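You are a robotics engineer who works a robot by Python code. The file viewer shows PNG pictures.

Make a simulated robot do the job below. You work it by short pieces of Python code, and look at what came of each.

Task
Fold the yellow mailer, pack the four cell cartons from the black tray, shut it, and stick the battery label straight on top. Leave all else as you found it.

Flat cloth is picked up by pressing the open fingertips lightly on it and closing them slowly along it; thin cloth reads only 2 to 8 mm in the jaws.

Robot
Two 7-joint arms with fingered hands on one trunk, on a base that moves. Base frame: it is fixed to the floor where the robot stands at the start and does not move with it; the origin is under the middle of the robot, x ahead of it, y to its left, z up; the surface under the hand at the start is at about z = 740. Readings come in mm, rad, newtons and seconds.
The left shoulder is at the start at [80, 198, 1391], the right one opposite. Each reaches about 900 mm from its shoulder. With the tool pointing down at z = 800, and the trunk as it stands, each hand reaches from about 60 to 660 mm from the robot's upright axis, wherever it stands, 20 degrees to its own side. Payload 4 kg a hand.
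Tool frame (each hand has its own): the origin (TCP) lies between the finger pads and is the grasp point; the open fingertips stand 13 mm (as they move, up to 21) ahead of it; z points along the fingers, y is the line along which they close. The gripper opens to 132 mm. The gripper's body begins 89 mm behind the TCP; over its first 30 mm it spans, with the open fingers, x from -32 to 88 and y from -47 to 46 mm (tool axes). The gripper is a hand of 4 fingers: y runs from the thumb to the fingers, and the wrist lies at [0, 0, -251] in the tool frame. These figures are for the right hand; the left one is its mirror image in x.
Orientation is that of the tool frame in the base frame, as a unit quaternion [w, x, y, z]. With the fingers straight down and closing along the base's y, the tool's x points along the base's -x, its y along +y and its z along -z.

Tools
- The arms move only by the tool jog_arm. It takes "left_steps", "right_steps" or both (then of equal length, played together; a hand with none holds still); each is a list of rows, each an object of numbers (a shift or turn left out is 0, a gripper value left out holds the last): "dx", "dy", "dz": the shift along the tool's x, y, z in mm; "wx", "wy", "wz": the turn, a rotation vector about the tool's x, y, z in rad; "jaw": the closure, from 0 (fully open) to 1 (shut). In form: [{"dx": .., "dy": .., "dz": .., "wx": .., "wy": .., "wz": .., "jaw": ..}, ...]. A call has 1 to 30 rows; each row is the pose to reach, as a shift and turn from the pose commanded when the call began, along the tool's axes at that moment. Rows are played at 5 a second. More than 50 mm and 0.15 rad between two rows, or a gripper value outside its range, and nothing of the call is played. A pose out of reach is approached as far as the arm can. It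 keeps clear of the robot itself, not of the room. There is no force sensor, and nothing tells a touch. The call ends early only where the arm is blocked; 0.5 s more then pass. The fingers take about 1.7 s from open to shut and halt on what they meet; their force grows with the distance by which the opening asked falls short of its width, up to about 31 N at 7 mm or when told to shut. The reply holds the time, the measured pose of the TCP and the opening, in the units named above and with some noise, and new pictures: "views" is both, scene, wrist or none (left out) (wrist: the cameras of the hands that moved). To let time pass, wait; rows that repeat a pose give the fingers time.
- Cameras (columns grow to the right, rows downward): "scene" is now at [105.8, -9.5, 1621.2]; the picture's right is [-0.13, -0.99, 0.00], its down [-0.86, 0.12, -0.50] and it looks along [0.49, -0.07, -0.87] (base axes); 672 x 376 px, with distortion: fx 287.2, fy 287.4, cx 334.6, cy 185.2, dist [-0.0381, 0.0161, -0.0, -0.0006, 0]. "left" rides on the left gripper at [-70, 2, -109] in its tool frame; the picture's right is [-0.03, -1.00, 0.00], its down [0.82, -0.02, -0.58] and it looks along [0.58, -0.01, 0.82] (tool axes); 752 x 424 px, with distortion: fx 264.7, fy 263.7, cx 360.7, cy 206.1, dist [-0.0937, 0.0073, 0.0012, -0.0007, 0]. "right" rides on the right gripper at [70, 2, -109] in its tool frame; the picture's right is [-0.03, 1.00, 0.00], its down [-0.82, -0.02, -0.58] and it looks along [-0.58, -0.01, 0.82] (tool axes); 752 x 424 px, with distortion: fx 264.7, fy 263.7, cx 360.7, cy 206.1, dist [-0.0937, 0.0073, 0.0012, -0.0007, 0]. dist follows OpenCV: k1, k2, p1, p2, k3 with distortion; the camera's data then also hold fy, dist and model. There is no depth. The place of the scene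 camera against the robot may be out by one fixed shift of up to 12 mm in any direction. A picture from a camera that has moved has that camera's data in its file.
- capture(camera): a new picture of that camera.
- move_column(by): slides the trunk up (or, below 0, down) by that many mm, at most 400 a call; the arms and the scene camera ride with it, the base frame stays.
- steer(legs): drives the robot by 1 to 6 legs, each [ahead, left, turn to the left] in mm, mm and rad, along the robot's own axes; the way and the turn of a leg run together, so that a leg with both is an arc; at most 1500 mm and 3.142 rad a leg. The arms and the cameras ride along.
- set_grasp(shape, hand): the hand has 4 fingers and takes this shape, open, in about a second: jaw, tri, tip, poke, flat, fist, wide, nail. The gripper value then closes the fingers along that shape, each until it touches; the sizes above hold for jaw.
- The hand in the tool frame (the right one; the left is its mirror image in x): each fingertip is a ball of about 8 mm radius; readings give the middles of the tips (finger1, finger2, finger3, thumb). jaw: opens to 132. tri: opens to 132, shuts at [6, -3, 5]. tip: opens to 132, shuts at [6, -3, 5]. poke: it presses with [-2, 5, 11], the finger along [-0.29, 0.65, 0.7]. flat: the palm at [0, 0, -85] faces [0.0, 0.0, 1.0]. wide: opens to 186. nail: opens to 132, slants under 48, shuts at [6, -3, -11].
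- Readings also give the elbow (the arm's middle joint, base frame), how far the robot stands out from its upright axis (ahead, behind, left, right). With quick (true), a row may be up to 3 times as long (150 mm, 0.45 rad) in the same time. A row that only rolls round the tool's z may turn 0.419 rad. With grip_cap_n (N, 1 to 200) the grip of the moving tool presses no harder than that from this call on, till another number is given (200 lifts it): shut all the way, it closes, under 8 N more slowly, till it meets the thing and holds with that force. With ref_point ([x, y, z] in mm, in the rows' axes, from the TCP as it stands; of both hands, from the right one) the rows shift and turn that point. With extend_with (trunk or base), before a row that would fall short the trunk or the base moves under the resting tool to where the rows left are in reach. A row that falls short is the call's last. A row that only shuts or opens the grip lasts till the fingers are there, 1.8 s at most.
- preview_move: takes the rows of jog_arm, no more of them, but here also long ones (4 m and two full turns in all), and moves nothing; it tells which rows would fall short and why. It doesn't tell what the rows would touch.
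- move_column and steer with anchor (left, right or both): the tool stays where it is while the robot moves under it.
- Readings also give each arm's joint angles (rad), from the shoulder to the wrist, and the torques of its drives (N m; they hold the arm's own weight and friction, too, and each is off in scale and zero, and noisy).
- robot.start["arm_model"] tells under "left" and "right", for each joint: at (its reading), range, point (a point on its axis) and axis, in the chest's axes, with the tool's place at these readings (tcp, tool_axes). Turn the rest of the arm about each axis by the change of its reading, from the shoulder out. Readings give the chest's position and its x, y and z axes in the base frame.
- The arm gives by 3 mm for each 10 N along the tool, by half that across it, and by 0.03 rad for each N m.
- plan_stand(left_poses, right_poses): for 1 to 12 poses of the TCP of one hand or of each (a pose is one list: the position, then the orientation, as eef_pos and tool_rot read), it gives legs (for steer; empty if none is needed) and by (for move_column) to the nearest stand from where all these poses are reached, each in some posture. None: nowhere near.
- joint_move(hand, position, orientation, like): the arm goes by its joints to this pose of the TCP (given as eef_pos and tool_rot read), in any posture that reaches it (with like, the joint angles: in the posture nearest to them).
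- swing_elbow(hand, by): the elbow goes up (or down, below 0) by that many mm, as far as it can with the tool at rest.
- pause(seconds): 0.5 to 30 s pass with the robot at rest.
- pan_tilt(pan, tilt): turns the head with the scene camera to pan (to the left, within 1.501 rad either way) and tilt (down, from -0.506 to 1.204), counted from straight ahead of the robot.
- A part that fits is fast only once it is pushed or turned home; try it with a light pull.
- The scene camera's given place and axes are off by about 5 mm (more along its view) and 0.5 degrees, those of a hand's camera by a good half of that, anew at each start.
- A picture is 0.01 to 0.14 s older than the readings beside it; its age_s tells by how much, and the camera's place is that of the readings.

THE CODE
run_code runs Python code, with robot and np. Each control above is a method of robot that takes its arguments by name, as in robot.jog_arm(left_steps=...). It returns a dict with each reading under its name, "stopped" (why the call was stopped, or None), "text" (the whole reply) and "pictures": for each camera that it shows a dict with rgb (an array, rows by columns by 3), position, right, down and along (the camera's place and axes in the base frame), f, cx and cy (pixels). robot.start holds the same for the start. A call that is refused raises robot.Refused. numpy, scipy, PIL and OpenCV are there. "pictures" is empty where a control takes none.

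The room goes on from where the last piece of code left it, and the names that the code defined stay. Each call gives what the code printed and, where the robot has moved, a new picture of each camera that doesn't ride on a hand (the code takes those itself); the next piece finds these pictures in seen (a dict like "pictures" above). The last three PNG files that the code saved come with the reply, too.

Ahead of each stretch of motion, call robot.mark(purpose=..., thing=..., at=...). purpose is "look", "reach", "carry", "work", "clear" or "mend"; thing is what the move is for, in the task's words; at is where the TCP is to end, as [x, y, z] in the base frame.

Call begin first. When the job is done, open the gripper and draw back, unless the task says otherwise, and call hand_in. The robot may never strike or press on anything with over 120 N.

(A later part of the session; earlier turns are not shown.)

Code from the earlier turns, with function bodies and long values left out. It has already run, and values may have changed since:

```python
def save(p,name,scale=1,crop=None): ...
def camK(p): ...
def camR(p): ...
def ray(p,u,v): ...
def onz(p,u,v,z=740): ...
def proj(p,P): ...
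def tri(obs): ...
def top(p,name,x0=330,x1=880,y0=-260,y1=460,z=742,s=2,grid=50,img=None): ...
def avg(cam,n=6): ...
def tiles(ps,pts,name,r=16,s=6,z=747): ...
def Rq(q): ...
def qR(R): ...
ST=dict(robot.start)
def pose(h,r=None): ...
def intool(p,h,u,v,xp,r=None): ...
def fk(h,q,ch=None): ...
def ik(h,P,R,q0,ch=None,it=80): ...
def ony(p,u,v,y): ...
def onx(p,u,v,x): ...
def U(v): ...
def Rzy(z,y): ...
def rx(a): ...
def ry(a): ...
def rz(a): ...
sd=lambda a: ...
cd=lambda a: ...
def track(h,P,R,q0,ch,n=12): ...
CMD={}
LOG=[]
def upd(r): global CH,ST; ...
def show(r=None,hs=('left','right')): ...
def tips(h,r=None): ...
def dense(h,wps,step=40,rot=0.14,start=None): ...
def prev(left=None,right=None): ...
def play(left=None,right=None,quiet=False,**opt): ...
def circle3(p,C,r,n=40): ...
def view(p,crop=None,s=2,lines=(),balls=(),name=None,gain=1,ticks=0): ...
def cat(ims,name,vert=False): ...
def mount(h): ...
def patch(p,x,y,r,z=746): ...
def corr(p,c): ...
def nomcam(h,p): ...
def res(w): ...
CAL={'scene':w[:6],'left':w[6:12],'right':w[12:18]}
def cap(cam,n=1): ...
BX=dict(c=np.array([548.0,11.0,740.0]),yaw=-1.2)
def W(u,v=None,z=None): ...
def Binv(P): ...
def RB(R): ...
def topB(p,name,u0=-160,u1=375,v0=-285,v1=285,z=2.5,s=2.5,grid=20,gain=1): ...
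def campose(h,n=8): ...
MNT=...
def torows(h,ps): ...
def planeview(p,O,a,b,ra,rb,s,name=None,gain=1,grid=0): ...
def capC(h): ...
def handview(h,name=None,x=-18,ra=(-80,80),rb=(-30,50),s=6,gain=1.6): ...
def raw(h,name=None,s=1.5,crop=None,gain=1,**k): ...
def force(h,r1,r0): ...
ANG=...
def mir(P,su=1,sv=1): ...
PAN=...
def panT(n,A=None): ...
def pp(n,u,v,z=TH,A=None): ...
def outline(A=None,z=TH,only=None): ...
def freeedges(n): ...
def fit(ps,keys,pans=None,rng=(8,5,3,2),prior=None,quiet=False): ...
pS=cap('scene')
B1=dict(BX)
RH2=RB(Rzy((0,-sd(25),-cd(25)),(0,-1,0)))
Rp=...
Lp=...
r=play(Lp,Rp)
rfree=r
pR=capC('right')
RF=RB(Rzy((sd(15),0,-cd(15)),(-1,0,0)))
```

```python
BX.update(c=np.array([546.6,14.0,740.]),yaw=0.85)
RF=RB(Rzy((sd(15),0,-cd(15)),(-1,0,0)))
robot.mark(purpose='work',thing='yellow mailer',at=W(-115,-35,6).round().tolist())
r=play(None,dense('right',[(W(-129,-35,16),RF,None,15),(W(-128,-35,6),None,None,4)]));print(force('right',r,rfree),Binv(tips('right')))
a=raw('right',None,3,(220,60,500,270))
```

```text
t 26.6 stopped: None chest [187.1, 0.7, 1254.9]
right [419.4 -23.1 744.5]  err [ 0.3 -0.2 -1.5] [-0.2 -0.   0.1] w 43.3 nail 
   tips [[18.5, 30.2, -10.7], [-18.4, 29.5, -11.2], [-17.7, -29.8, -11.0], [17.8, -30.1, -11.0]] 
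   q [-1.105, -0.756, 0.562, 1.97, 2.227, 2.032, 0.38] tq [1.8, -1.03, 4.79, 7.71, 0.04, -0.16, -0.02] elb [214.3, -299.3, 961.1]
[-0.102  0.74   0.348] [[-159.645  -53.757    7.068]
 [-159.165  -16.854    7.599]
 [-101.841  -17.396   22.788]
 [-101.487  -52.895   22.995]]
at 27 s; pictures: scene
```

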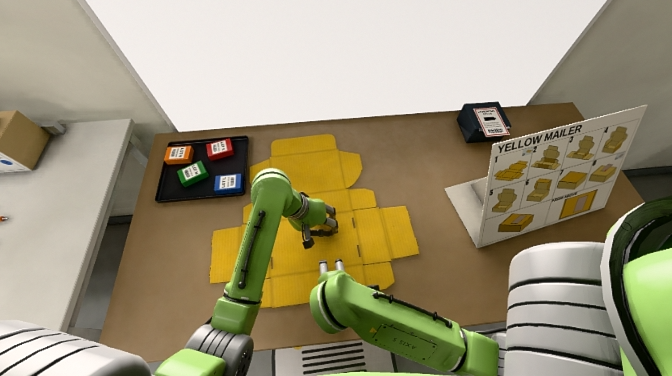

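```python
rfree=r
r=play(None,dense('right',[(W(-127,-35,2.5),None,None,4),(W(-113,-35,2.5),None,None,3)]));print(force('right',r,rfree),Binv(tips('right')))
b=raw('right',None,3,(220,60,500,270));cat([a,b],'r.png')
```

```text
t 28.2 stopped: None chest [186.0, 0.3, 1253.9]
right [430.5 -23.2 745.1]  err [-3.6 -0.5  2.6] [-0.1  0.8  0.2] w 44.9 nail 
   tips [[17.8, 31.8, -10.6], [-18.0, 32.0, -10.8], [-17.7, -29.8, -11.0], [17.8, -30.1, -11.0]] 
   q [-1.033, -0.735, 0.572, 1.95, 2.251, 2.032, 0.309] tq [2.33, -0.13, 2.98, 4.92, -1.22, -1.25, 0.12] elb [213.6, -282.8, 959.6]
[-8.927 -1.977 11.628] [[-150.004  -53.391    7.58 ]
 [-150.376  -17.592    7.693]
 [ -90.518  -17.664   23.067]
 [ -90.1    -53.163   23.172]]
at 28 s; pictures: scene, r.png
```

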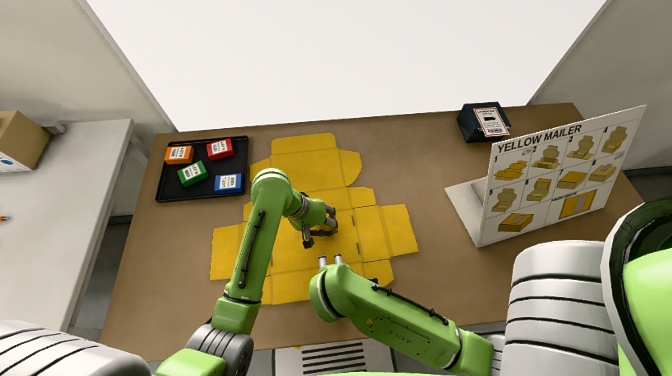

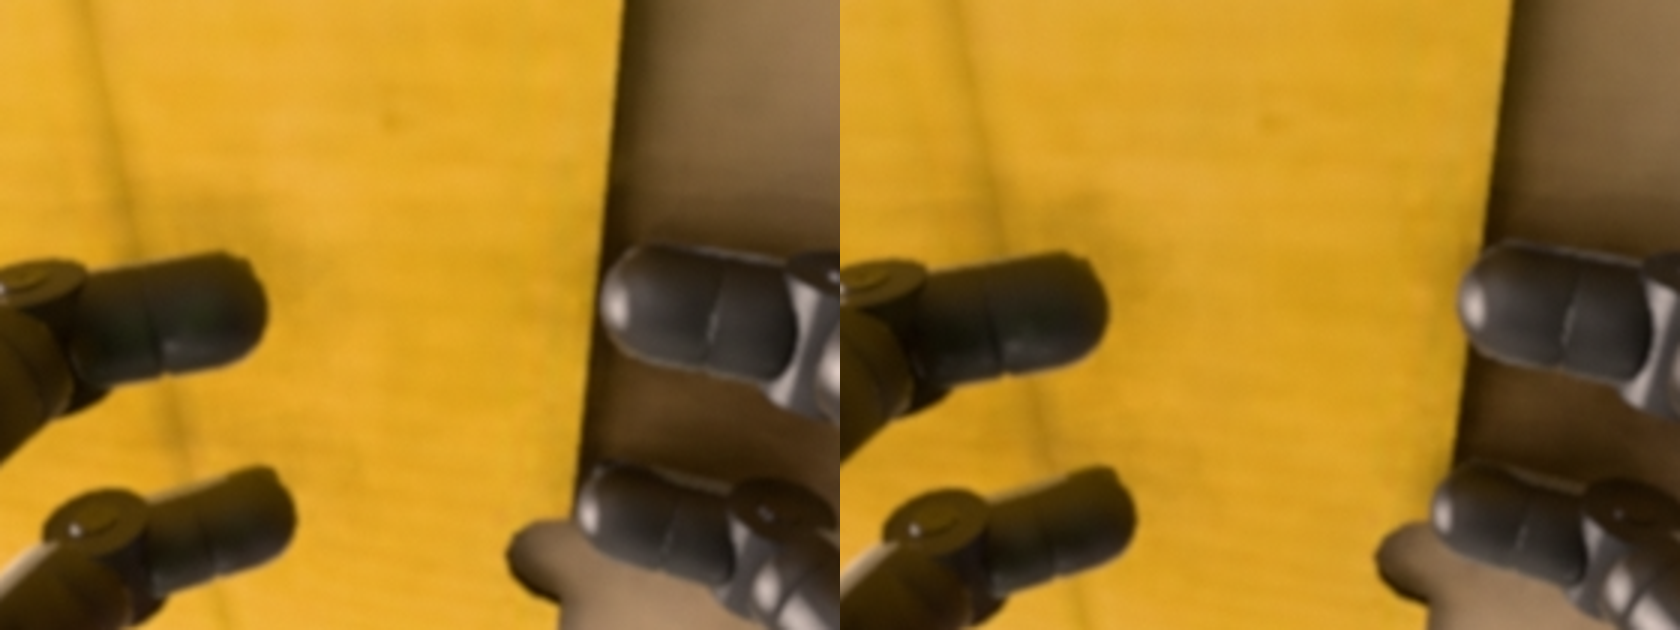

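```python
Rb=cap('right')
r=play(None,dense('right',[(W(-111,-35,7),None,None,3),(W(-110,-35,15),None,None,3)]));print(force('right',r,rfree),Binv(tips('right')))
c=raw('right',None,3,(220,60,500,270));cat([b,c],'r.png')
```

```text
t 29.7 stopped: None chest [187.9, 0.4, 1255.5]
right [435.  -24.1 752.6]  err [-2.1 -1.5 -2.4] [-0.2  0.1  0.2] w 43.4 nail 
   tips [[18.4, 29.5, -10.8], [-17.3, 30.3, -10.2], [-17.7, -29.8, -11.0], [17.8, -30.1, -11.0]] 
   q [-1.03, -0.744, 0.59, 1.958, 2.227, 2.053, 0.29] tq [1.49, 1.23, 5.92, 9.05, -0.66, -0.72, 0.1] elb [213.0, -283.1, 960.9]
[-2.684 -1.355 -1.996] [[-143.377  -54.929   15.542]
 [-144.111  -19.235   14.622]
 [ -86.228  -18.588   30.808]
 [ -85.824  -54.087   31.019]]
at 30 s; pictures: scene, r.png
```

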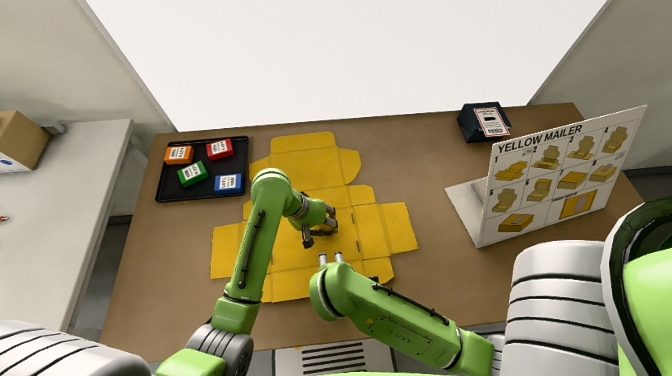

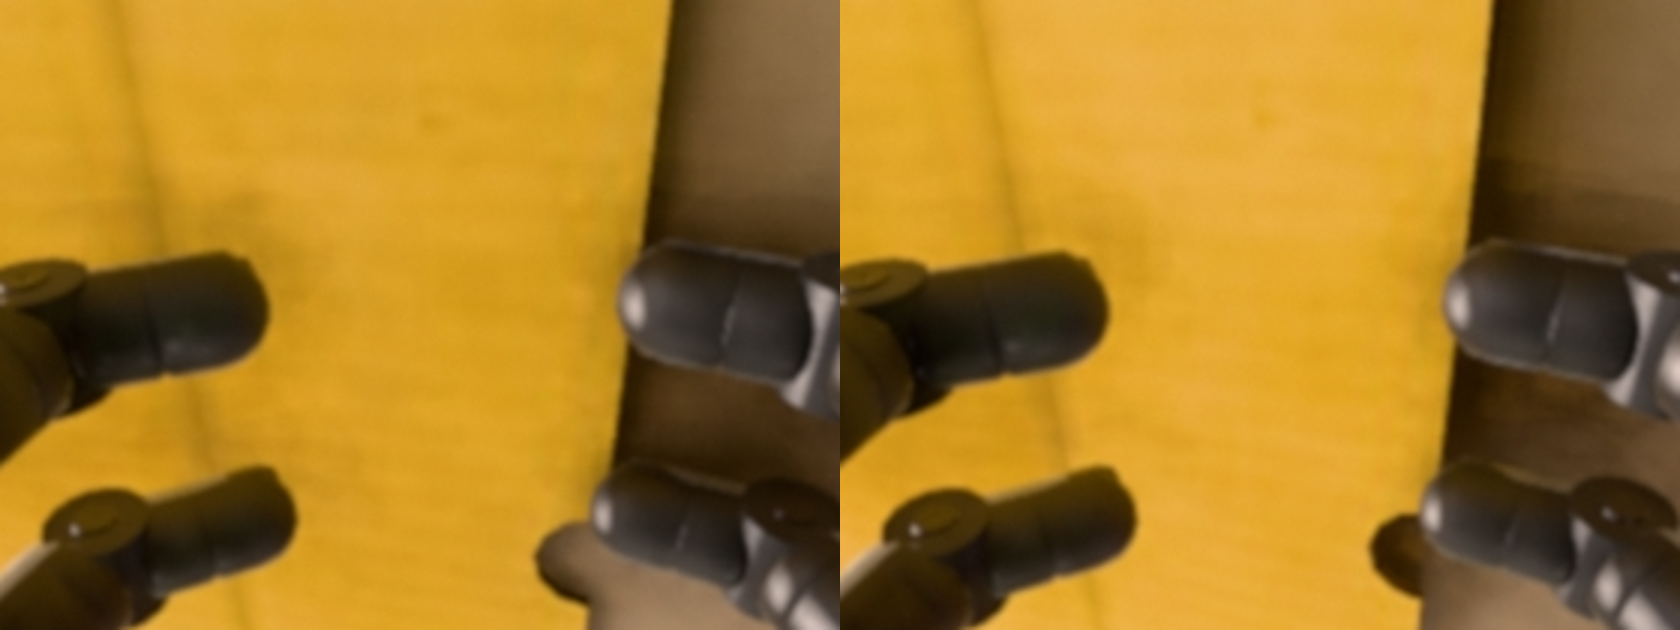

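```python
for r in LOG[-4:]: print(r['left_eef_pos'],r['left_fingertips'],r['left_joint torques'],r['left_gripper_width'])
pS=cap('scene');B2=dict(BX);fit([pS],['x','y','yaw'],[n for n in PAN if n not in('front','earFL','earFR')],rng=(14,8,5,3))
view(pS,(195,120,435,315),5,outline(),name='s.png');raw('left','l.png',1.5)
```

```text
[580.7, -24.6, 756.4] [[-17.7, 7.0, 5.5], [18.2, 5.0, 5.3], [17.9, -3.4, 3.4], [-18.2, -2.4, 2.5]] [-0.3, 4.77, 6.37, 4.29, -0.37, -0.19, -0.1] 0.0
[580.7, -24.6, 756.4] [[-17.7, 7.0, 5.5], [18.2, 5.0, 5.3], [17.9, -3.4, 3.4], [-18.2, -2.4, 2.5]] [-0.53, 4.75, 6.24, 4.47, -0.37, -0.15, -0.08] 0.0
[580.5, -24.3, 756.5] [[-17.7, 7.0, 5.5], [18.2, 5.0, 5.3], [17.9, -3.4, 3.4], [-18.2, -2.4, 2.5]] [-1.22, 4.02, 6.25, 4.67, 0.28, -0.28, -0.03] 0.0
[581.7, -24.7, 757.5] [[-17.7, 7.0, 5.5], [18.2, 5.0, 5.3], [17.9, -3.4, 3.4], [-18.2, -2.4, 2.5]] [-1.18, 3.94, 6.28, 4.63, 0.16, -0.2, -0.04] 0.0
{'x': np.float64(558.3), 'y': np.float64(13.8), 'yaw': np.float64(1.3)} n 328 med 0.44
at 30 s; pictures: s.png, l.png
```

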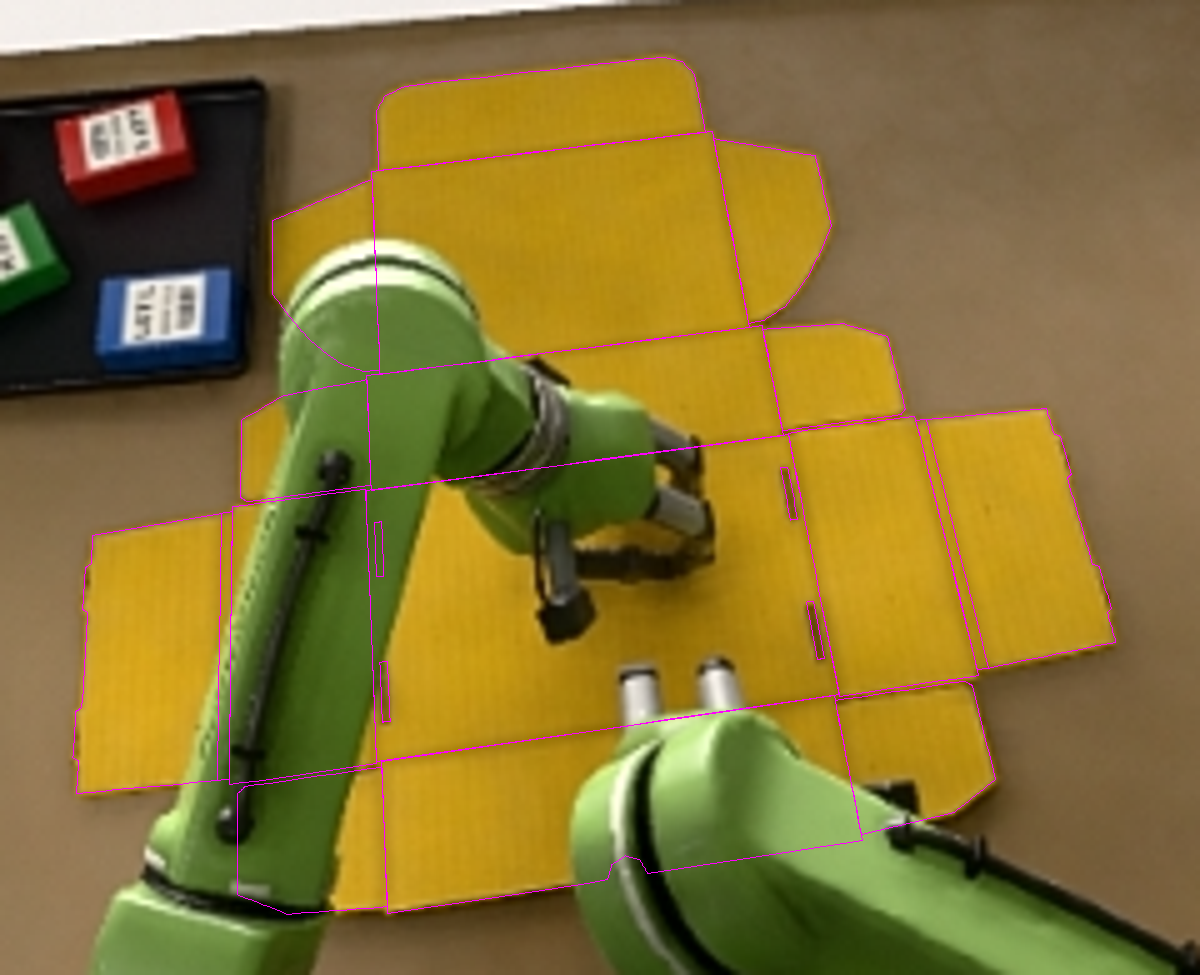

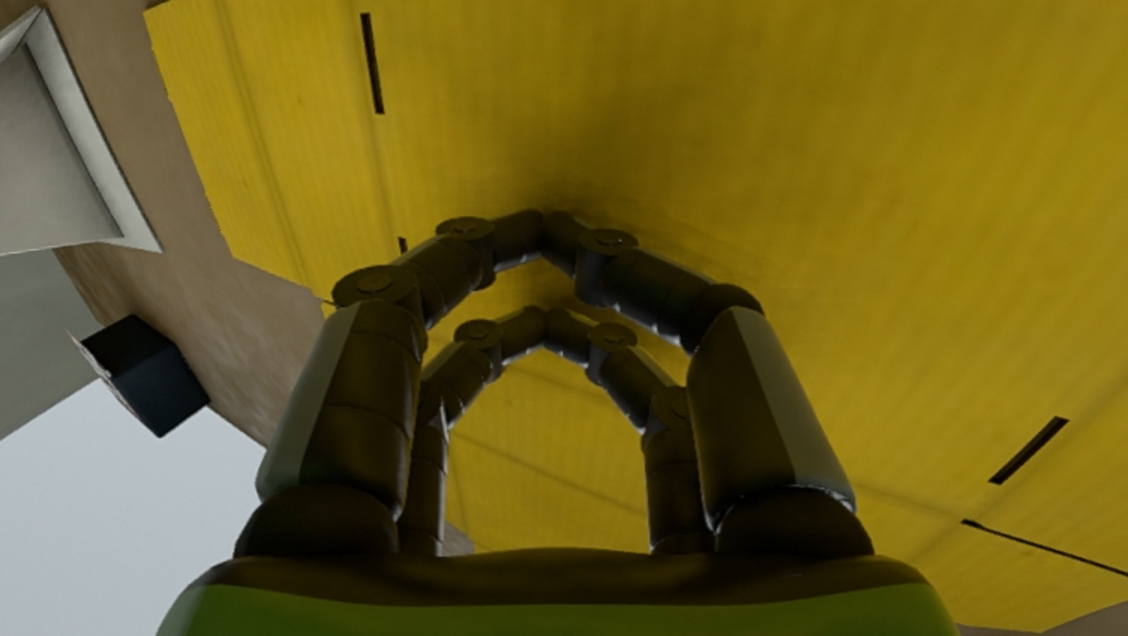

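```python
def tcp(C,R,o): return np.array(C,float)-R@np.array(o,float)
def Rfront(t): return RB(Rzy((sd(t),0,-cd(t)),(-1,0,0)))
wp=[]
for th,rad,t in [(5.5,75.5,15),(9,73.5,15),(14,72,14),(20,71.5,12),(27,71.5,8),(35,71.5,4)]:
    C=W(-77.5-rad*cd(th)+5.5*sd(th),-34,4.3+rad*sd(th)+5.5*cd(th));wp.append((tcp(C,Rfront(t),(0,30,-10.7)),Rfront(t),None,10))
print(wp[0][0],CMD['right'][0])
robot.mark(purpose='work',thing='yellow mailer',at=wp[-1][0].round().tolist())
Lp=dense('left',[(CMD['left'][0]+[0,0,-9],None,None,5)])
r=play(Lp,dense('right',wp));print(force('right',r,rfree),Binv(tips('right')))
pR=cap('right');ANG['front']=33
view(pR,None,2,outline(),name='r.png')
```

```text
[438.712 -22.968 754.44 ] [437.131 -22.628 755.   ]
t 31.4 stopped: None chest [185.1, 0.9, 1254.6]
left [581.4 -23.6 754.4]  err [-0.3  1.9 12.4] [-0.2 -0.6  0.1] w 0.0 jaw 
   tips [[-18.4, 6.8, 5.5], [18.1, 6.0, 5.2], [18.2, -2.9, 3.6], [-19.3, -1.0, 1.5]] 
   q [-0.36, -0.195, 0.361, 1.688, 1.1, -2.053, -0.431] tq [-1.65, -0.08, 0.5, -1.01, -0.98, -0.54, -0.03] elb [294.1, 188.9, 931.0]
right [456.6 -20.1 781.3]  err [-0.2  2.5  0.1] [-0.2 -0.1 -0.1] w 43.4 nail 
   tips [[18.4, 29.5, -10.8], [-17.5, 30.1, -11.5], [-17.7, -29.8, -11.0], [17.8, -30.1, -11.0]] 
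   q [-0.784, -0.695, 0.796, 1.812, 2.199, 2.374, -0.14] tq [0.77, 1.28, 6.3, 7.82, 0.11, -0.03, -0.01] elb [228.6, -236.1, 962.7]
[-1.438 -4.01   0.002] [[-132.653  -49.855   50.055]
 [-133.232  -13.952   50.582]
 [ -73.446  -13.853   54.314]
 [ -73.215  -49.353   54.463]]
at 31 s; pictures: scene, r.png
```

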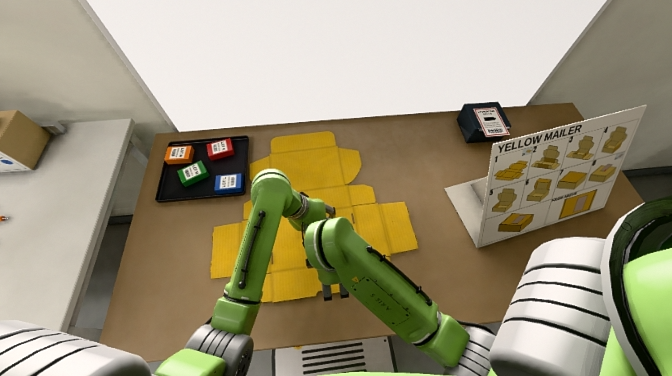

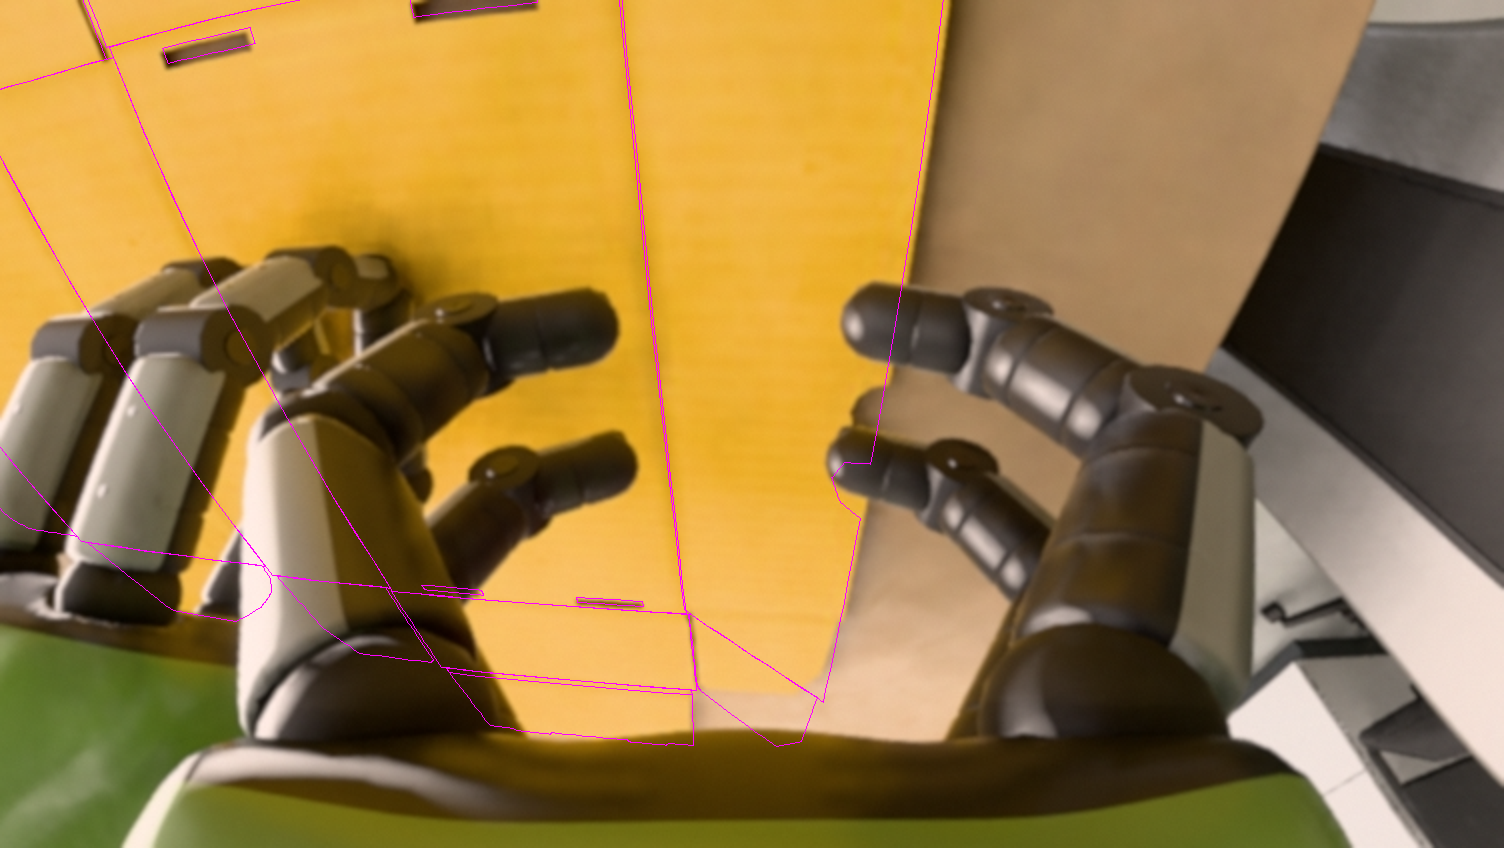

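```python
pS=cap('scene');ANG['front']=3
fit([pS],['x','y','yaw'],[n for n in PAN if n not in('front','earFL','earFR')])
for a0 in (0,5,10):
    ANG['front']=a0;fit([pR],['front'],['front','earFL'])
view(pR,(300,130,520,380),5,outline(),name='r.png')
```

```text
{'x': np.float64(558.2), 'y': np.float64(13.8), 'yaw': np.float64(1.3)} n 333 med 0.43
{'front': np.float64(-0.5)} n 47 med 0.23
{'front': np.float64(-0.5)} n 48 med 0.22
{'front': np.float64(-0.5)} n 47 med 0.23
at 31 s; pictures: r.png
```

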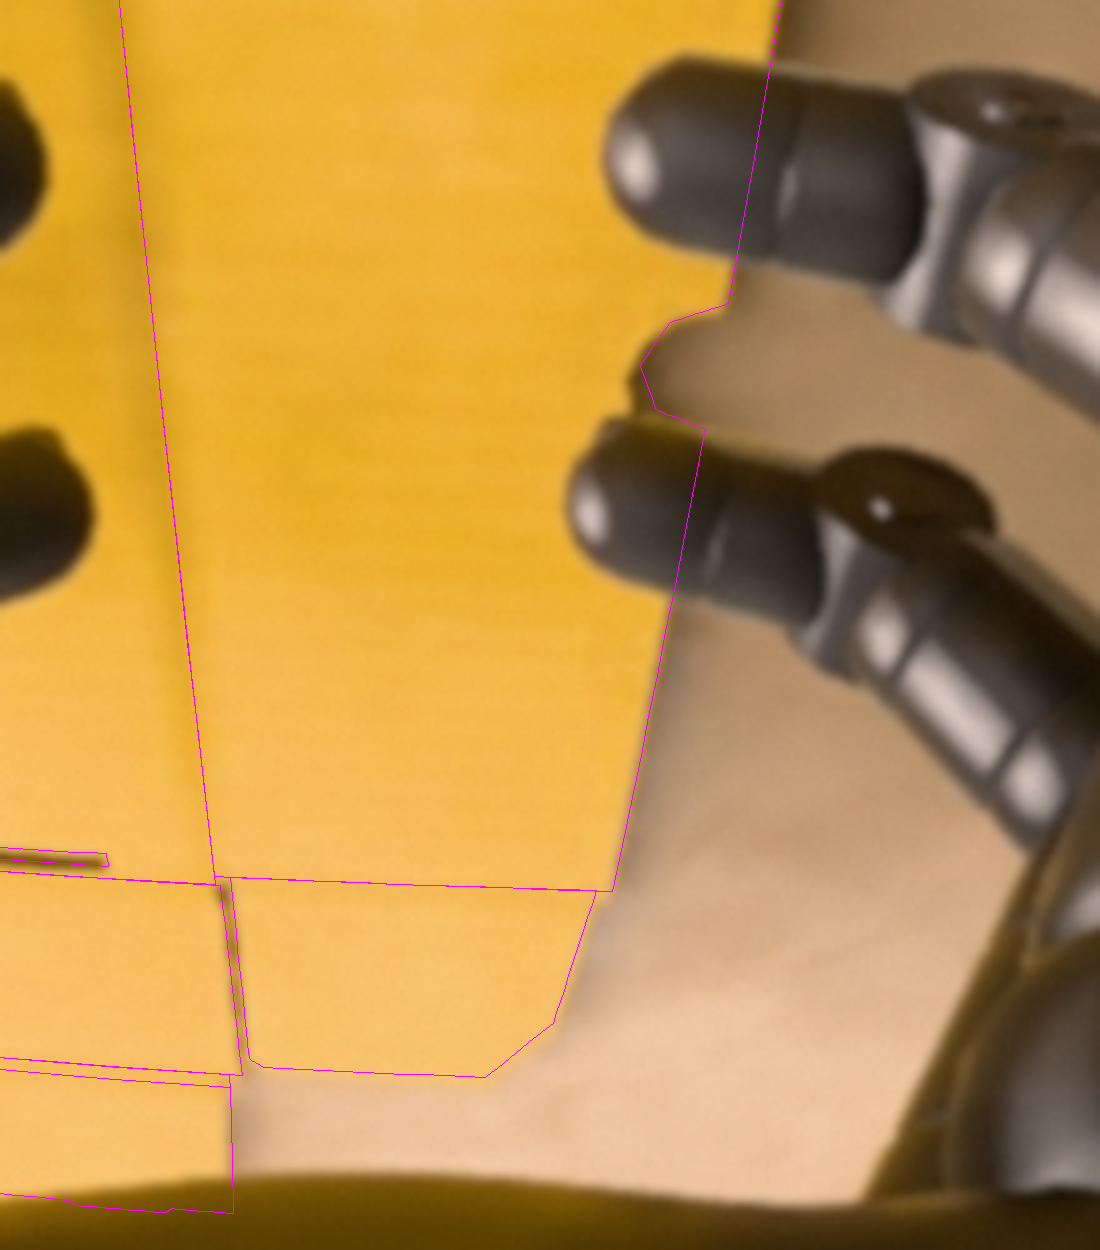

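```python
ANG['front']=0
def scoop(th,t,over,L=73.7):
    ph=26.5-t-th;d=7*sd(ph)+8.5*cd(ph) if ph>-75 else -4.6-(-75-ph)*.1
    n=d-1.4;off=np.sqrt(64-min(7.5,max(0,d-2.8))**2);rad=L+off-over
    return -rad*cd(th)+n*sd(th),rad*sd(th)+n*cd(th)
def fpose(th,t,over,v=-36,dh=0):
    a,b=scoop(th,t,over);C=W(-76+a,v,b+dh);R=Rfront(t);return tcp(C,R,(0,30,-10.7)),R
wp0=[fpose(0,18,-8,dh=22),fpose(0,21,-6,dh=4)+(None,10),fpose(0,21,-5,dh=-1.2)+(None,4),fpose(0,21,5,dh=-1.2)+(None,3)]
wp1=[fpose(th,t,5)+(None,6) for th,t in [(2,23),(5,28),(9,33),(14,38),(20,42),(30,42),(45,42),(60,42)]]
RH3=RB(Rzy((0,0,-1),(0,-1,0)))
Lp=dense('left',[(CMD['left'][0]+[0,0,26],None,None,14),(W(36,-12,28),RH3,0.25),(W(36,-12,18),None,None,10),(W(36,-12,8),None,None,4)])
prev(Lp,dense('right',wp0))
prev(None,dense('right',wp0[-1:]+wp1))
print(len(Lp),len(dense('right',wp0)),force('left',LOG[-2],LOG[-5]))
q=np.array(ST['right_joint angles'])
for w in wp1:
    q,e,ea=ik('right',w[0],w[1],q);print(q.round(2),round(e,1),fk('right',q)[2][5].round())
```

```text
every row is in reach
left fingertips at the last pose, as now bent (base frame): [[576.0, -5.0, 744.0], [612.0, -3.0, 744.0], [612.0, 6.0, 746.0], [575.0, 3.0, 747.0]]
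right fingertips at the last pose, as now bent (base frame): [[410.0, -44.0, 746.0], [409.0, -8.0, 746.0], [465.0, -6.0, 767.0], [466.0, -42.0, 767.0]]
every row is in reach
right fingertips at the last pose, as now bent (base frame): [[440.0, -43.0, 803.0], [439.0, -7.0, 803.0], [483.0, -6.0, 843.0], [484.0, -42.0, 843.0]]
12 10 [ 3.27   0.237 -2.127]
[-1.13 -0.74  0.49  2.02  2.16  1.93  0.46] 0.0 [343. -27. 983.]
[-1.24 -0.76  0.47  2.03  2.07  1.91  0.57] 0.0 [322. -28. 979.]
[-1.34 -0.77  0.46  2.04  1.97  1.91  0.67] 0.0 [303. -28. 975.]
[-1.45 -0.78  0.45  2.03  1.86  1.94  0.75] 0.0 [285. -28. 970.]
[-1.52 -0.78  0.45  2.02  1.76  1.97  0.79] 0.0 [273. -29. 966.]
[-1.49 -0.79  0.47  2.04  1.76  1.98  0.75] 0.0 [278. -29. 977.]
[-1.43 -0.8   0.49  2.07  1.78  1.97  0.68] 0.0 [288. -28. 991.]
[-1.36 -0.8   0.51  2.09  1.8   1.94  0.61] 0.0 [ 301.  -28. 1002.]
at 31 s; pictures: scene
```

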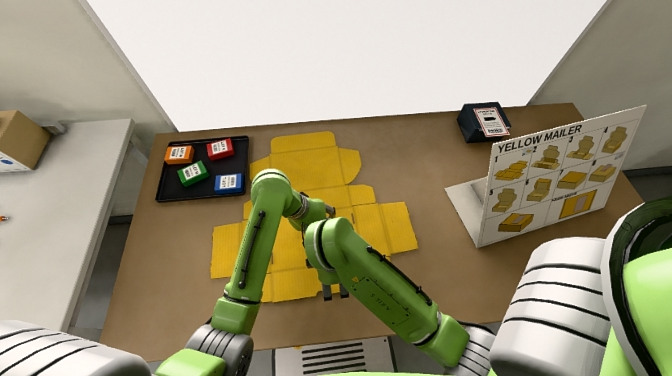

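```python
robot.mark(purpose='mend',thing='yellow mailer',at=wp0[-1][0].round().tolist())
wp0[0]=wp0[0][:2]+(None,7)
Rp=dense('right',wp0);print(len(Rp))
r=play(Lp,Rp);print(force('right',r,rfree),Binv(tips('right')))
a=raw('right',None,3,(220,60,500,270));a.save('r.png')
```

```text
13
t 34.4 stopped: None chest [184.2, 0.3, 1253.9]
left [594.5   1.3 756.7]  err [-0.  -1.4  8.7] [-0.1 -1.1 -0. ] w 100.0 jaw 
   tips [[-17.6, 61.9, 4.9], [17.8, 56.4, 4.8], [18.0, -55.8, 5.8], [-17.9, -57.6, 4.4]] 
   q [-0.548, -0.089, 0.468, 1.513, 0.904, -2.402, -0.098] tq [-0.44, 3.72, 4.82, 2.1, 0.16, -0.24, -0.05] elb [334.8, 157.6, 944.8]
right [437.9 -24.5 749.3]  err [-3.4  0.3  2. ] [ 0.3  0.8 -0.3] w 44.7 nail 
   tips [[18.0, 33.0, -10.8], [-18.6, 32.9, -11.7], [-17.7, -29.8, -11.0], [17.8, -30.1, -11.0]] 
   q [-1.101, -0.747, 0.522, 1.995, 2.201, 1.946, 0.421] tq [2.91, -0.52, 3.4, 5.58, -1.25, -1.06, -0.06] elb [217.8, -299.8, 960.6]
[-8.705 -0.389  8.363] [[-155.995  -53.389    7.944]
 [-155.995  -16.793    9.029]
 [ -96.914  -18.161   30.009]
 [ -96.842  -53.663   29.913]]
at 34 s; pictures: scene, r.png
```

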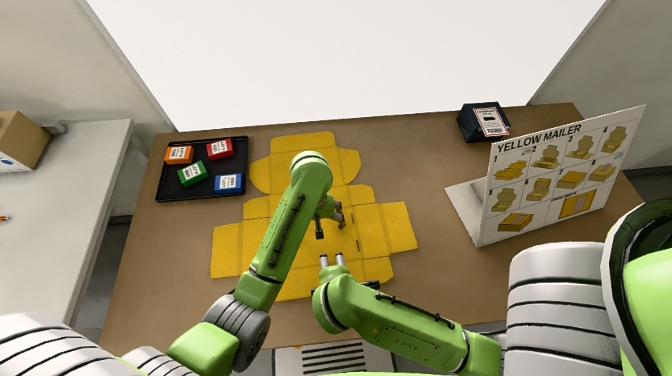

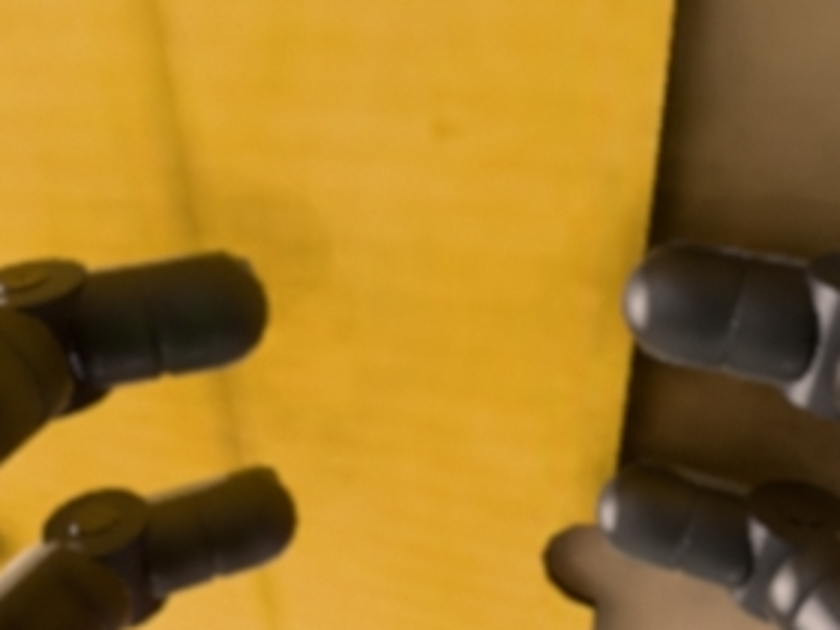

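```python
robot.mark(purpose='work',thing='yellow mailer',at=wp1[5][0].round().tolist())
r=play(None,dense('right',wp1[:6]));print(force('right',r,rfree),Binv(tips('right')))
pR=cap('right');ANG['front']=30
view(pR,None,2,outline(),name='r.png')
```

```text
t 37.6 stopped: None chest [187.3, -0.6, 1254.8]
right [446.2 -24.7 788.7]  err [ 0.3  0.  -1.4] [ 0.2 -0.3  0.1] w 43.3 nail 
   tips [[17.3, 30.7, -10.6], [-18.4, 29.7, -10.4], [-17.7, -29.8, -11.0], [17.8, -30.1, -11.0]] 
   q [-1.511, -0.803, 0.492, 2.025, 1.751, 1.988, 0.763] tq [1.54, -0.47, 3.98, 8.16, -0.38, -0.28, -0.02] elb [262.0, -334.0, 968.6]
[-1.272 -0.018 -0.24 ] [[-142.721  -53.287   35.839]
 [-141.887  -17.588   36.467]
 [ -98.268  -18.355   76.938]
 [ -98.006  -53.856   77.037]]
at 38 s; pictures: scene, r.png
```

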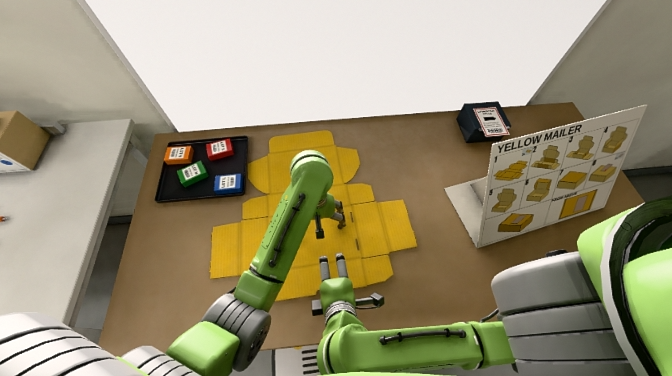

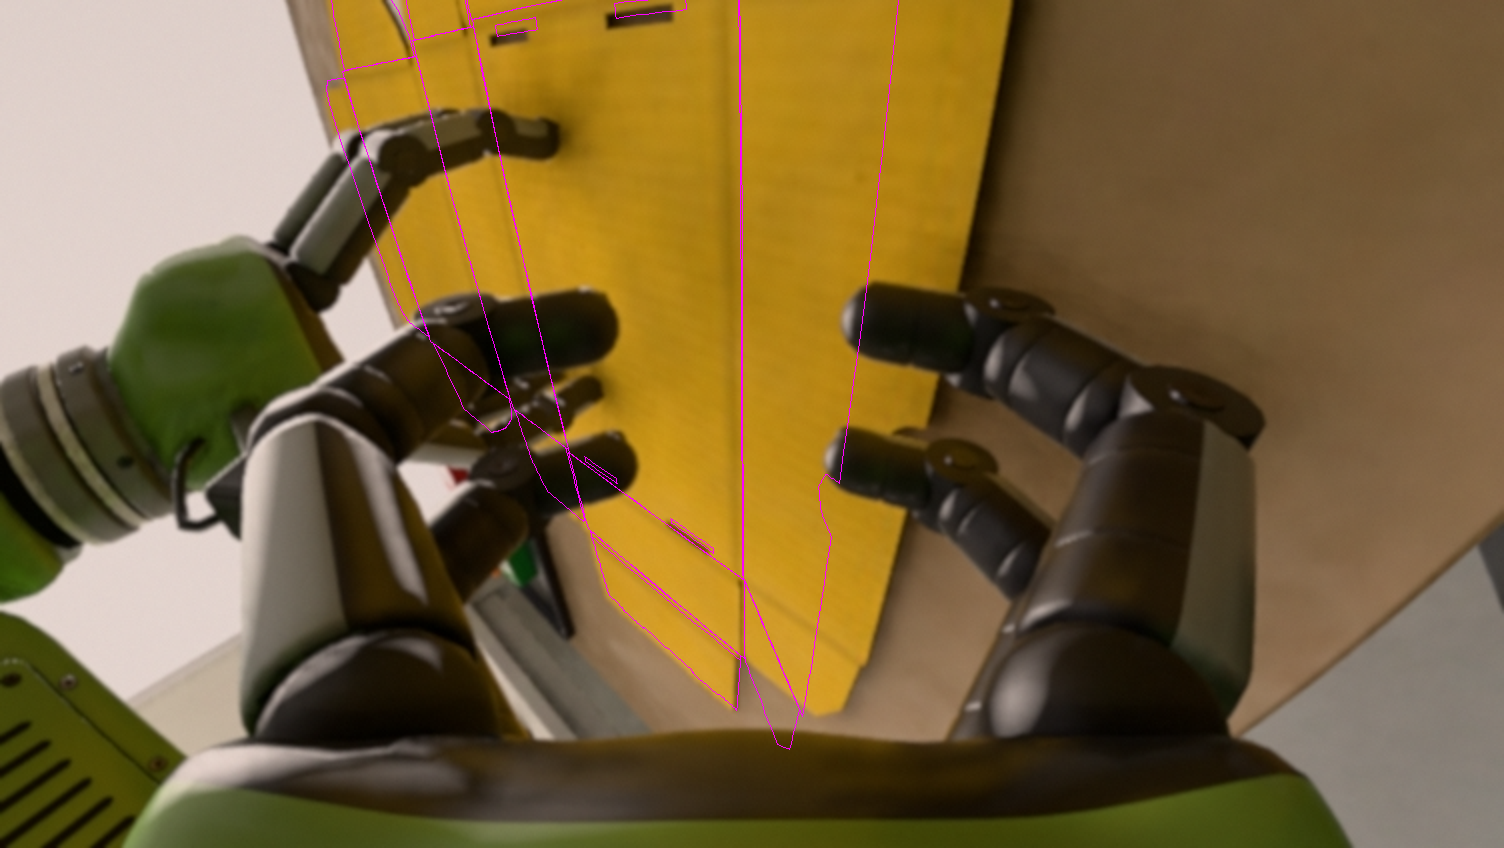

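```python
pS=cap('scene');ANG['front']=1
fit([pS],['x','y','yaw'],[n for n in PAN if n not in('front','earFL','earFR')])
fit([pR],['front'],['front','earFL'])
view(pR,(330,0,560,380),4,outline(),name='r.png',gain=1.4)
print(force('left',LOG[-1],LOG[-2]))
```

```text
{'x': np.float64(562.2), 'y': np.float64(14.5), 'yaw': np.float64(1.9)} n 355 med 0.43
{'front': np.float64(1.8)} n 71 med 0.45
[ 0.064 -4.064  0.789]
at 38 s; pictures: r.png
```

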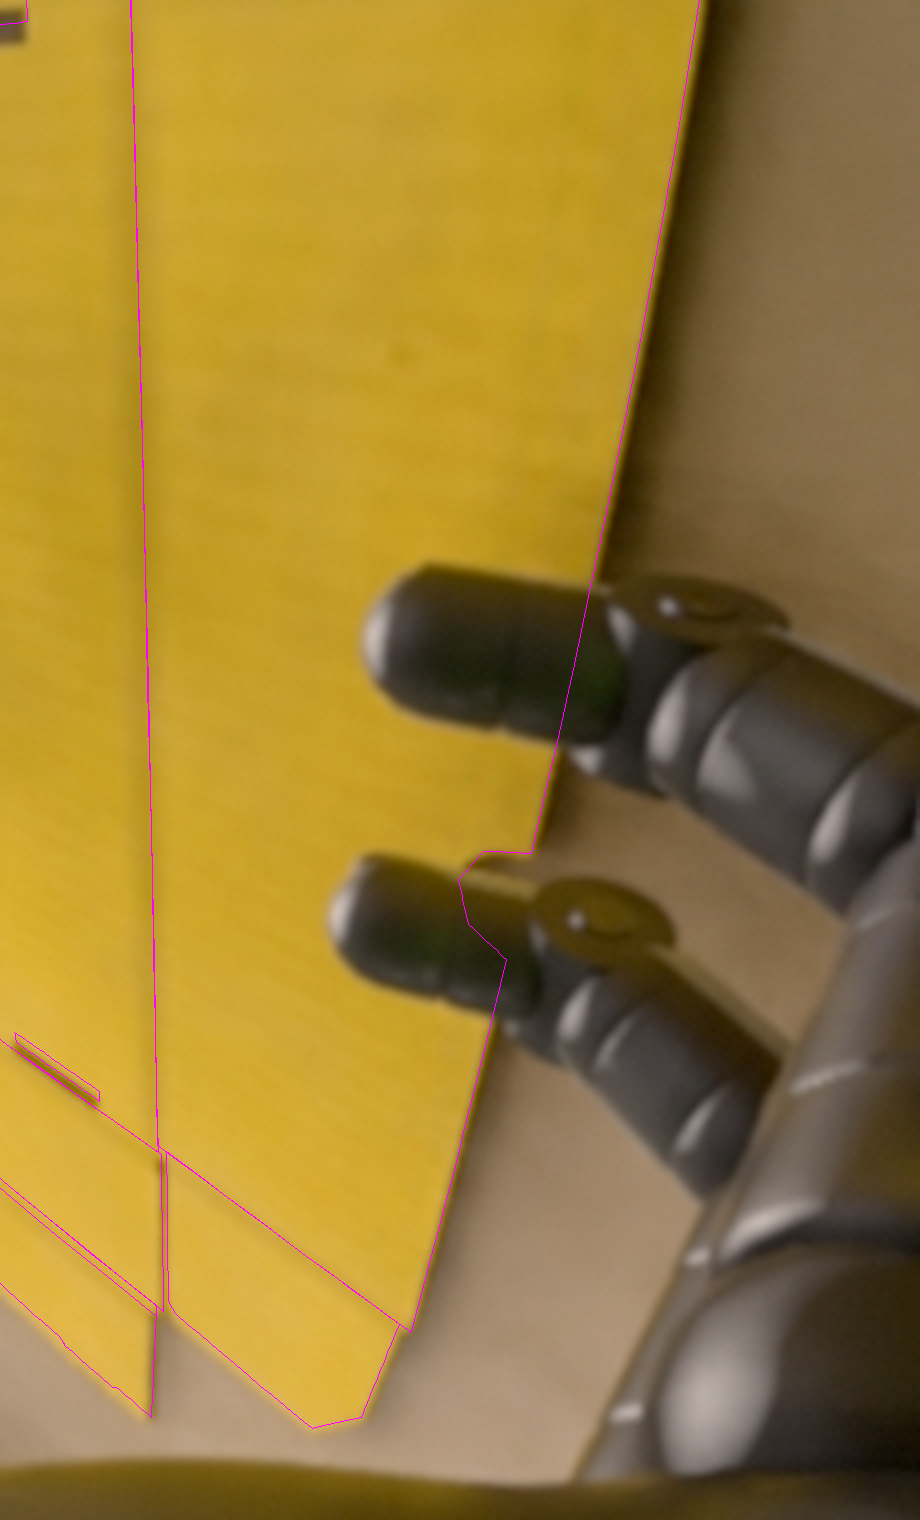

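```python
def camfrom(h,r,p):
    q=dict(p);o,M=MNT[h];P,R=pose(h,r);q['position']=P+R@o;q['right'],q['down'],q['along']=M@R.T;return corr(q,CAL[h])
for nm,r,im,zs in (('push1',LOG[-5],b,742.8),('lift1',LOG[-4],c,749.8),('push2',LOG[-2],a,742.8)):
    A=np.array(im).astype(float);f=A[...,1]-.9*A[...,2];q=camfrom('right',r,pR);out=[]
    for row in (30,200,400):
        g=f[row,560:720];j=np.argmax(g[:-6]-g[6:])+563
        X=onz(q,220+(j+.5)/3-.5,60+(row+.5)/3-.5,zs);out.append(X[:2].round(1))
    print(nm,r['time_s'],out,'balls',tips('right',r)[:2].round(1).tolist())
print(W(-150,-36,2.8))
for r in LOG[-3:]: print(r['left_eef_pos'],r['left_fingertips'],r['left_joint torques'])
```

```text
push1 28.2 [array([404.1, -74.8]), array([403.7, -53.9]), array([403.3, -22.6])] balls [[397.4, -41.6, 747.6], [396.5, -5.8, 747.7]]
lift1 29.7 [array([410.6, -75.5]), array([410.3, -54.5]), array([409.3, -23.2])] balls [[404.1, -43.1, 755.5], [402.8, -7.4, 754.6]]
push2 34.4 [array([411.6, -75.9]), array([410.9, -54.8]), array([410.3, -23.2])] balls [[403.5, -43.1, 747.9], [402.7, -6.5, 749.0]]
[413.445 -26.463 742.8  ]
[581.4, -23.6, 754.4] [[-18.4, 6.8, 5.5], [18.1, 6.0, 5.2], [18.2, -2.9, 3.6], [-19.3, -1.0, 1.5]] [-1.65, -0.08, 0.5, -1.01, -0.98, -0.54, -0.03]
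[594.5, 1.3, 756.7] [[-17.6, 61.9, 4.9], [17.8, 56.4, 4.8], [18.0, -55.8, 5.8], [-17.9, -57.6, 4.4]] [-0.44, 3.72, 4.82, 2.1, 0.16, -0.24, -0.05]
[595.6, -1.0, 755.8] [[-17.2, 59.5, 5.3], [17.7, 59.4, 4.6], [18.4, -60.7, 5.0], [-17.9, -57.6, 4.4]] [1.31, 2.03, 3.73, 1.92, -0.61, -0.96, -0.01]
at 38 s; pictures: none, as the robot has not moved
```

```python
ANG['front']=1
RH3=RB(Rzy((0,0,-1),(0,-1,0)))
Lp=dense('left',[(CMD['left'][0]+[0,0,24],None,None,12),(W(122,-30,28),RH3,None,30),(W(122,-30,18),None,None,10),(W(122,-30,8),None,None,4)])
wp0=[fpose(0,24,-9,dh=16)+(None,6),fpose(0,20,-7,dh=4)+(None,6),fpose(0,20,-5,dh=-.7)+(None,3),fpose(0,20,6,dh=-.7)+(None,3)]
wp1=[fpose(th,t,o)+(None,6) for th,t,o in [(2,21,7),(5,25,9),(9,31,11)]]
Rp=dense('right',wp0+wp1);print(len(Lp),len(Rp))
robot.mark(purpose='mend',thing='yellow mailer',at=wp1[-1][0].round().tolist())
r=play(Lp,Rp);print(force('right',r,rfree),Binv(tips('right')))
pR=cap('right');view(pR,None,2,outline(),name='r.png')
```

```text
10 18
t 41.7 stopped: None chest [188.1, -1.1, 1255.0]
left [688.2 -12.6 756.5]  err [ 3.1 -1.1  8.5] [-0.1 -0.6 -0.2] w 99.6 jaw 
   tips [[-17.2, 59.5, 5.3], [17.9, 57.9, 4.3], [17.5, -58.1, 5.3], [-17.9, -57.6, 4.4]] 
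   q [-0.469, 0.244, 0.351, 1.206, 0.801, -2.248, -0.271] tq [-2.39, 5.34, 4.69, 2.07, 1.1, -0.01, -0.06] elb [411.8, 125.1, 974.0]
right [446.2 -25.  759.1]  err [-4.4  0.2 -3.3] [-0.4  0.6 -0.3] w 43.3 nail 
   tips [[17.8, 31.6, -10.8], [-18.2, 31.4, -10.6], [-17.7, -29.8, -11.0], [17.8, -30.1, -11.0]] 
   q [-1.271, -0.77, 0.48, 2.021, 2.035, 1.887, 0.604] tq [2.73, 0.57, 5.35, 9.58, -1.93, -1.38, 0.01] elb [228.9, -322.5, 962.2]
[-6.81   1.004 -3.342] [[-150.025  -53.284   12.517]
 [-149.562  -17.287   12.228]
 [ -96.995  -17.875   43.569]
 [ -96.924  -53.374   43.936]]
at 42 s; pictures: scene, r.png
```

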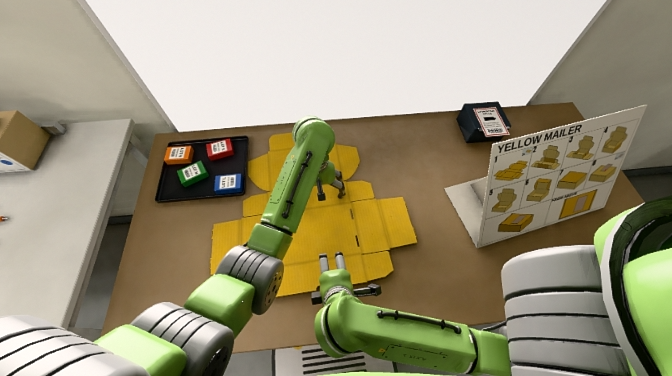

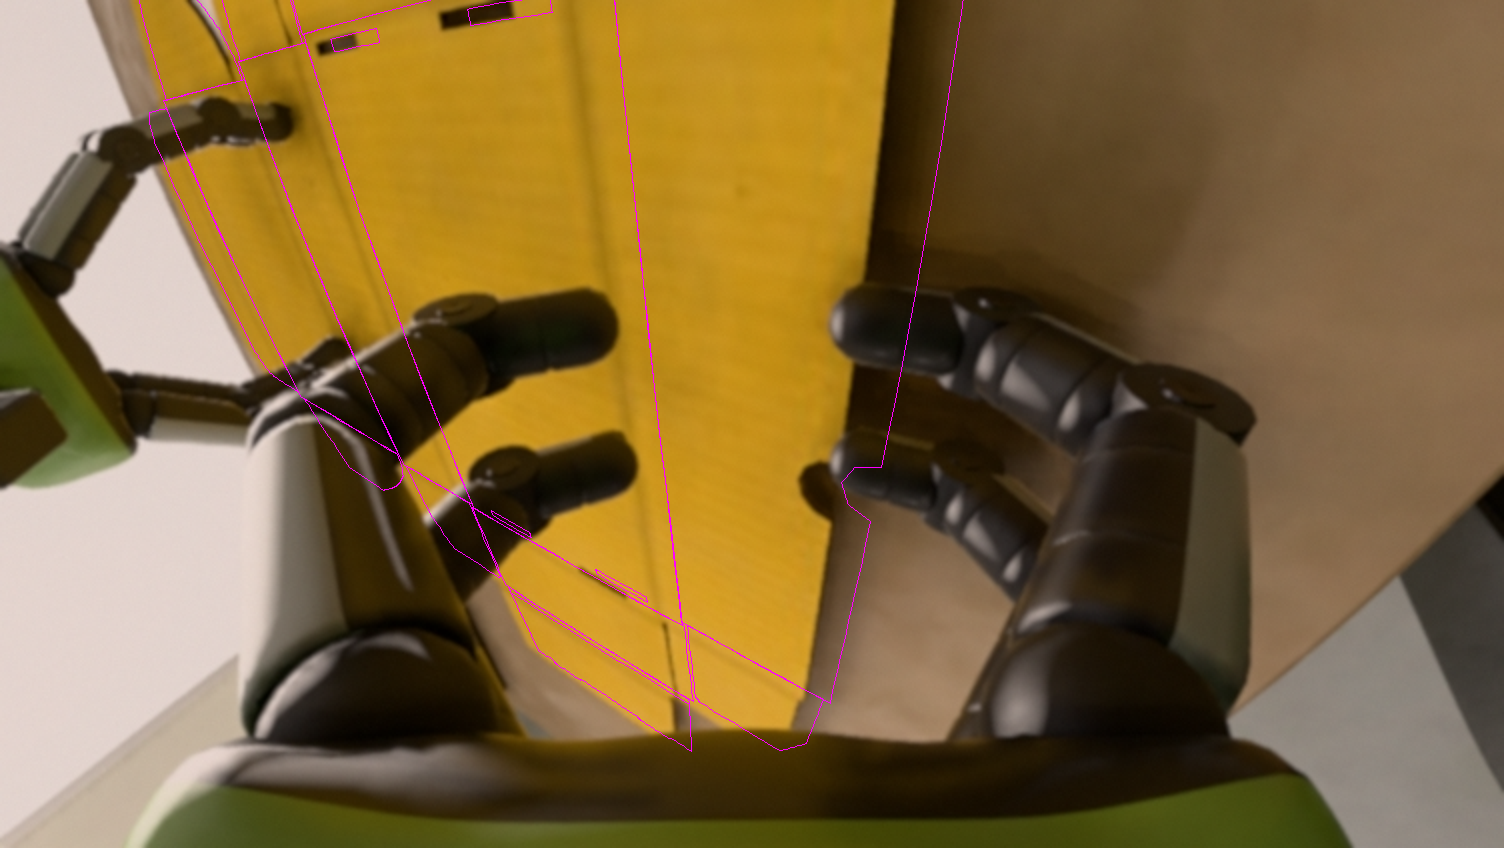

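```python
wp1=[fpose(th,t,o)+(None,6) for th,t,o in [(14,36,12),(20,41,13),(27,42,14)]]
robot.mark(purpose='work',thing='yellow mailer',at=wp1[-1][0].round().tolist())
r=play(None,dense('right',wp1));print(force('right',r,rfree),Binv(tips('right')))
pR=cap('right');pS=cap('scene');Bk=dict(BX)
fit([pS],['x','y','yaw'],['tuck','dustL','dustR','earBR'],rng=(12,8,5,3))
ANG['front']=25
view(pR,None,2,outline(),name='r.png')
```

```text
t 44.3 stopped: None chest [187.7, 0.4, 1255.1]
right [456.1 -24.5 783.1]  err [-0.5  0.5  0.1] [-0.1 -0.  -0. ] w 43.2 nail 
   tips [[18.4, 29.3, -11.3], [-17.9, 30.1, -10.7], [-17.7, -29.8, -11.0], [17.8, -30.1, -11.0]] 
   q [-1.445, -0.787, 0.464, 2.023, 1.805, 1.908, 0.756] tq [0.83, -0.98, 4.21, 8.71, -0.41, -0.27, -0.03] elb [252.0, -333.9, 969.5]
[ 1.234  1.114 -2.708] [[-136.641  -53.854   31.917]
 [-136.821  -17.556   30.866]
 [ -92.522  -17.695   71.186]
 [ -92.312  -53.194   71.455]]
{'x': np.float64(573.5), 'y': np.float64(14.9), 'yaw': np.float64(1.7)} n 155 med 0.42
at 44 s; pictures: scene, r.png
```

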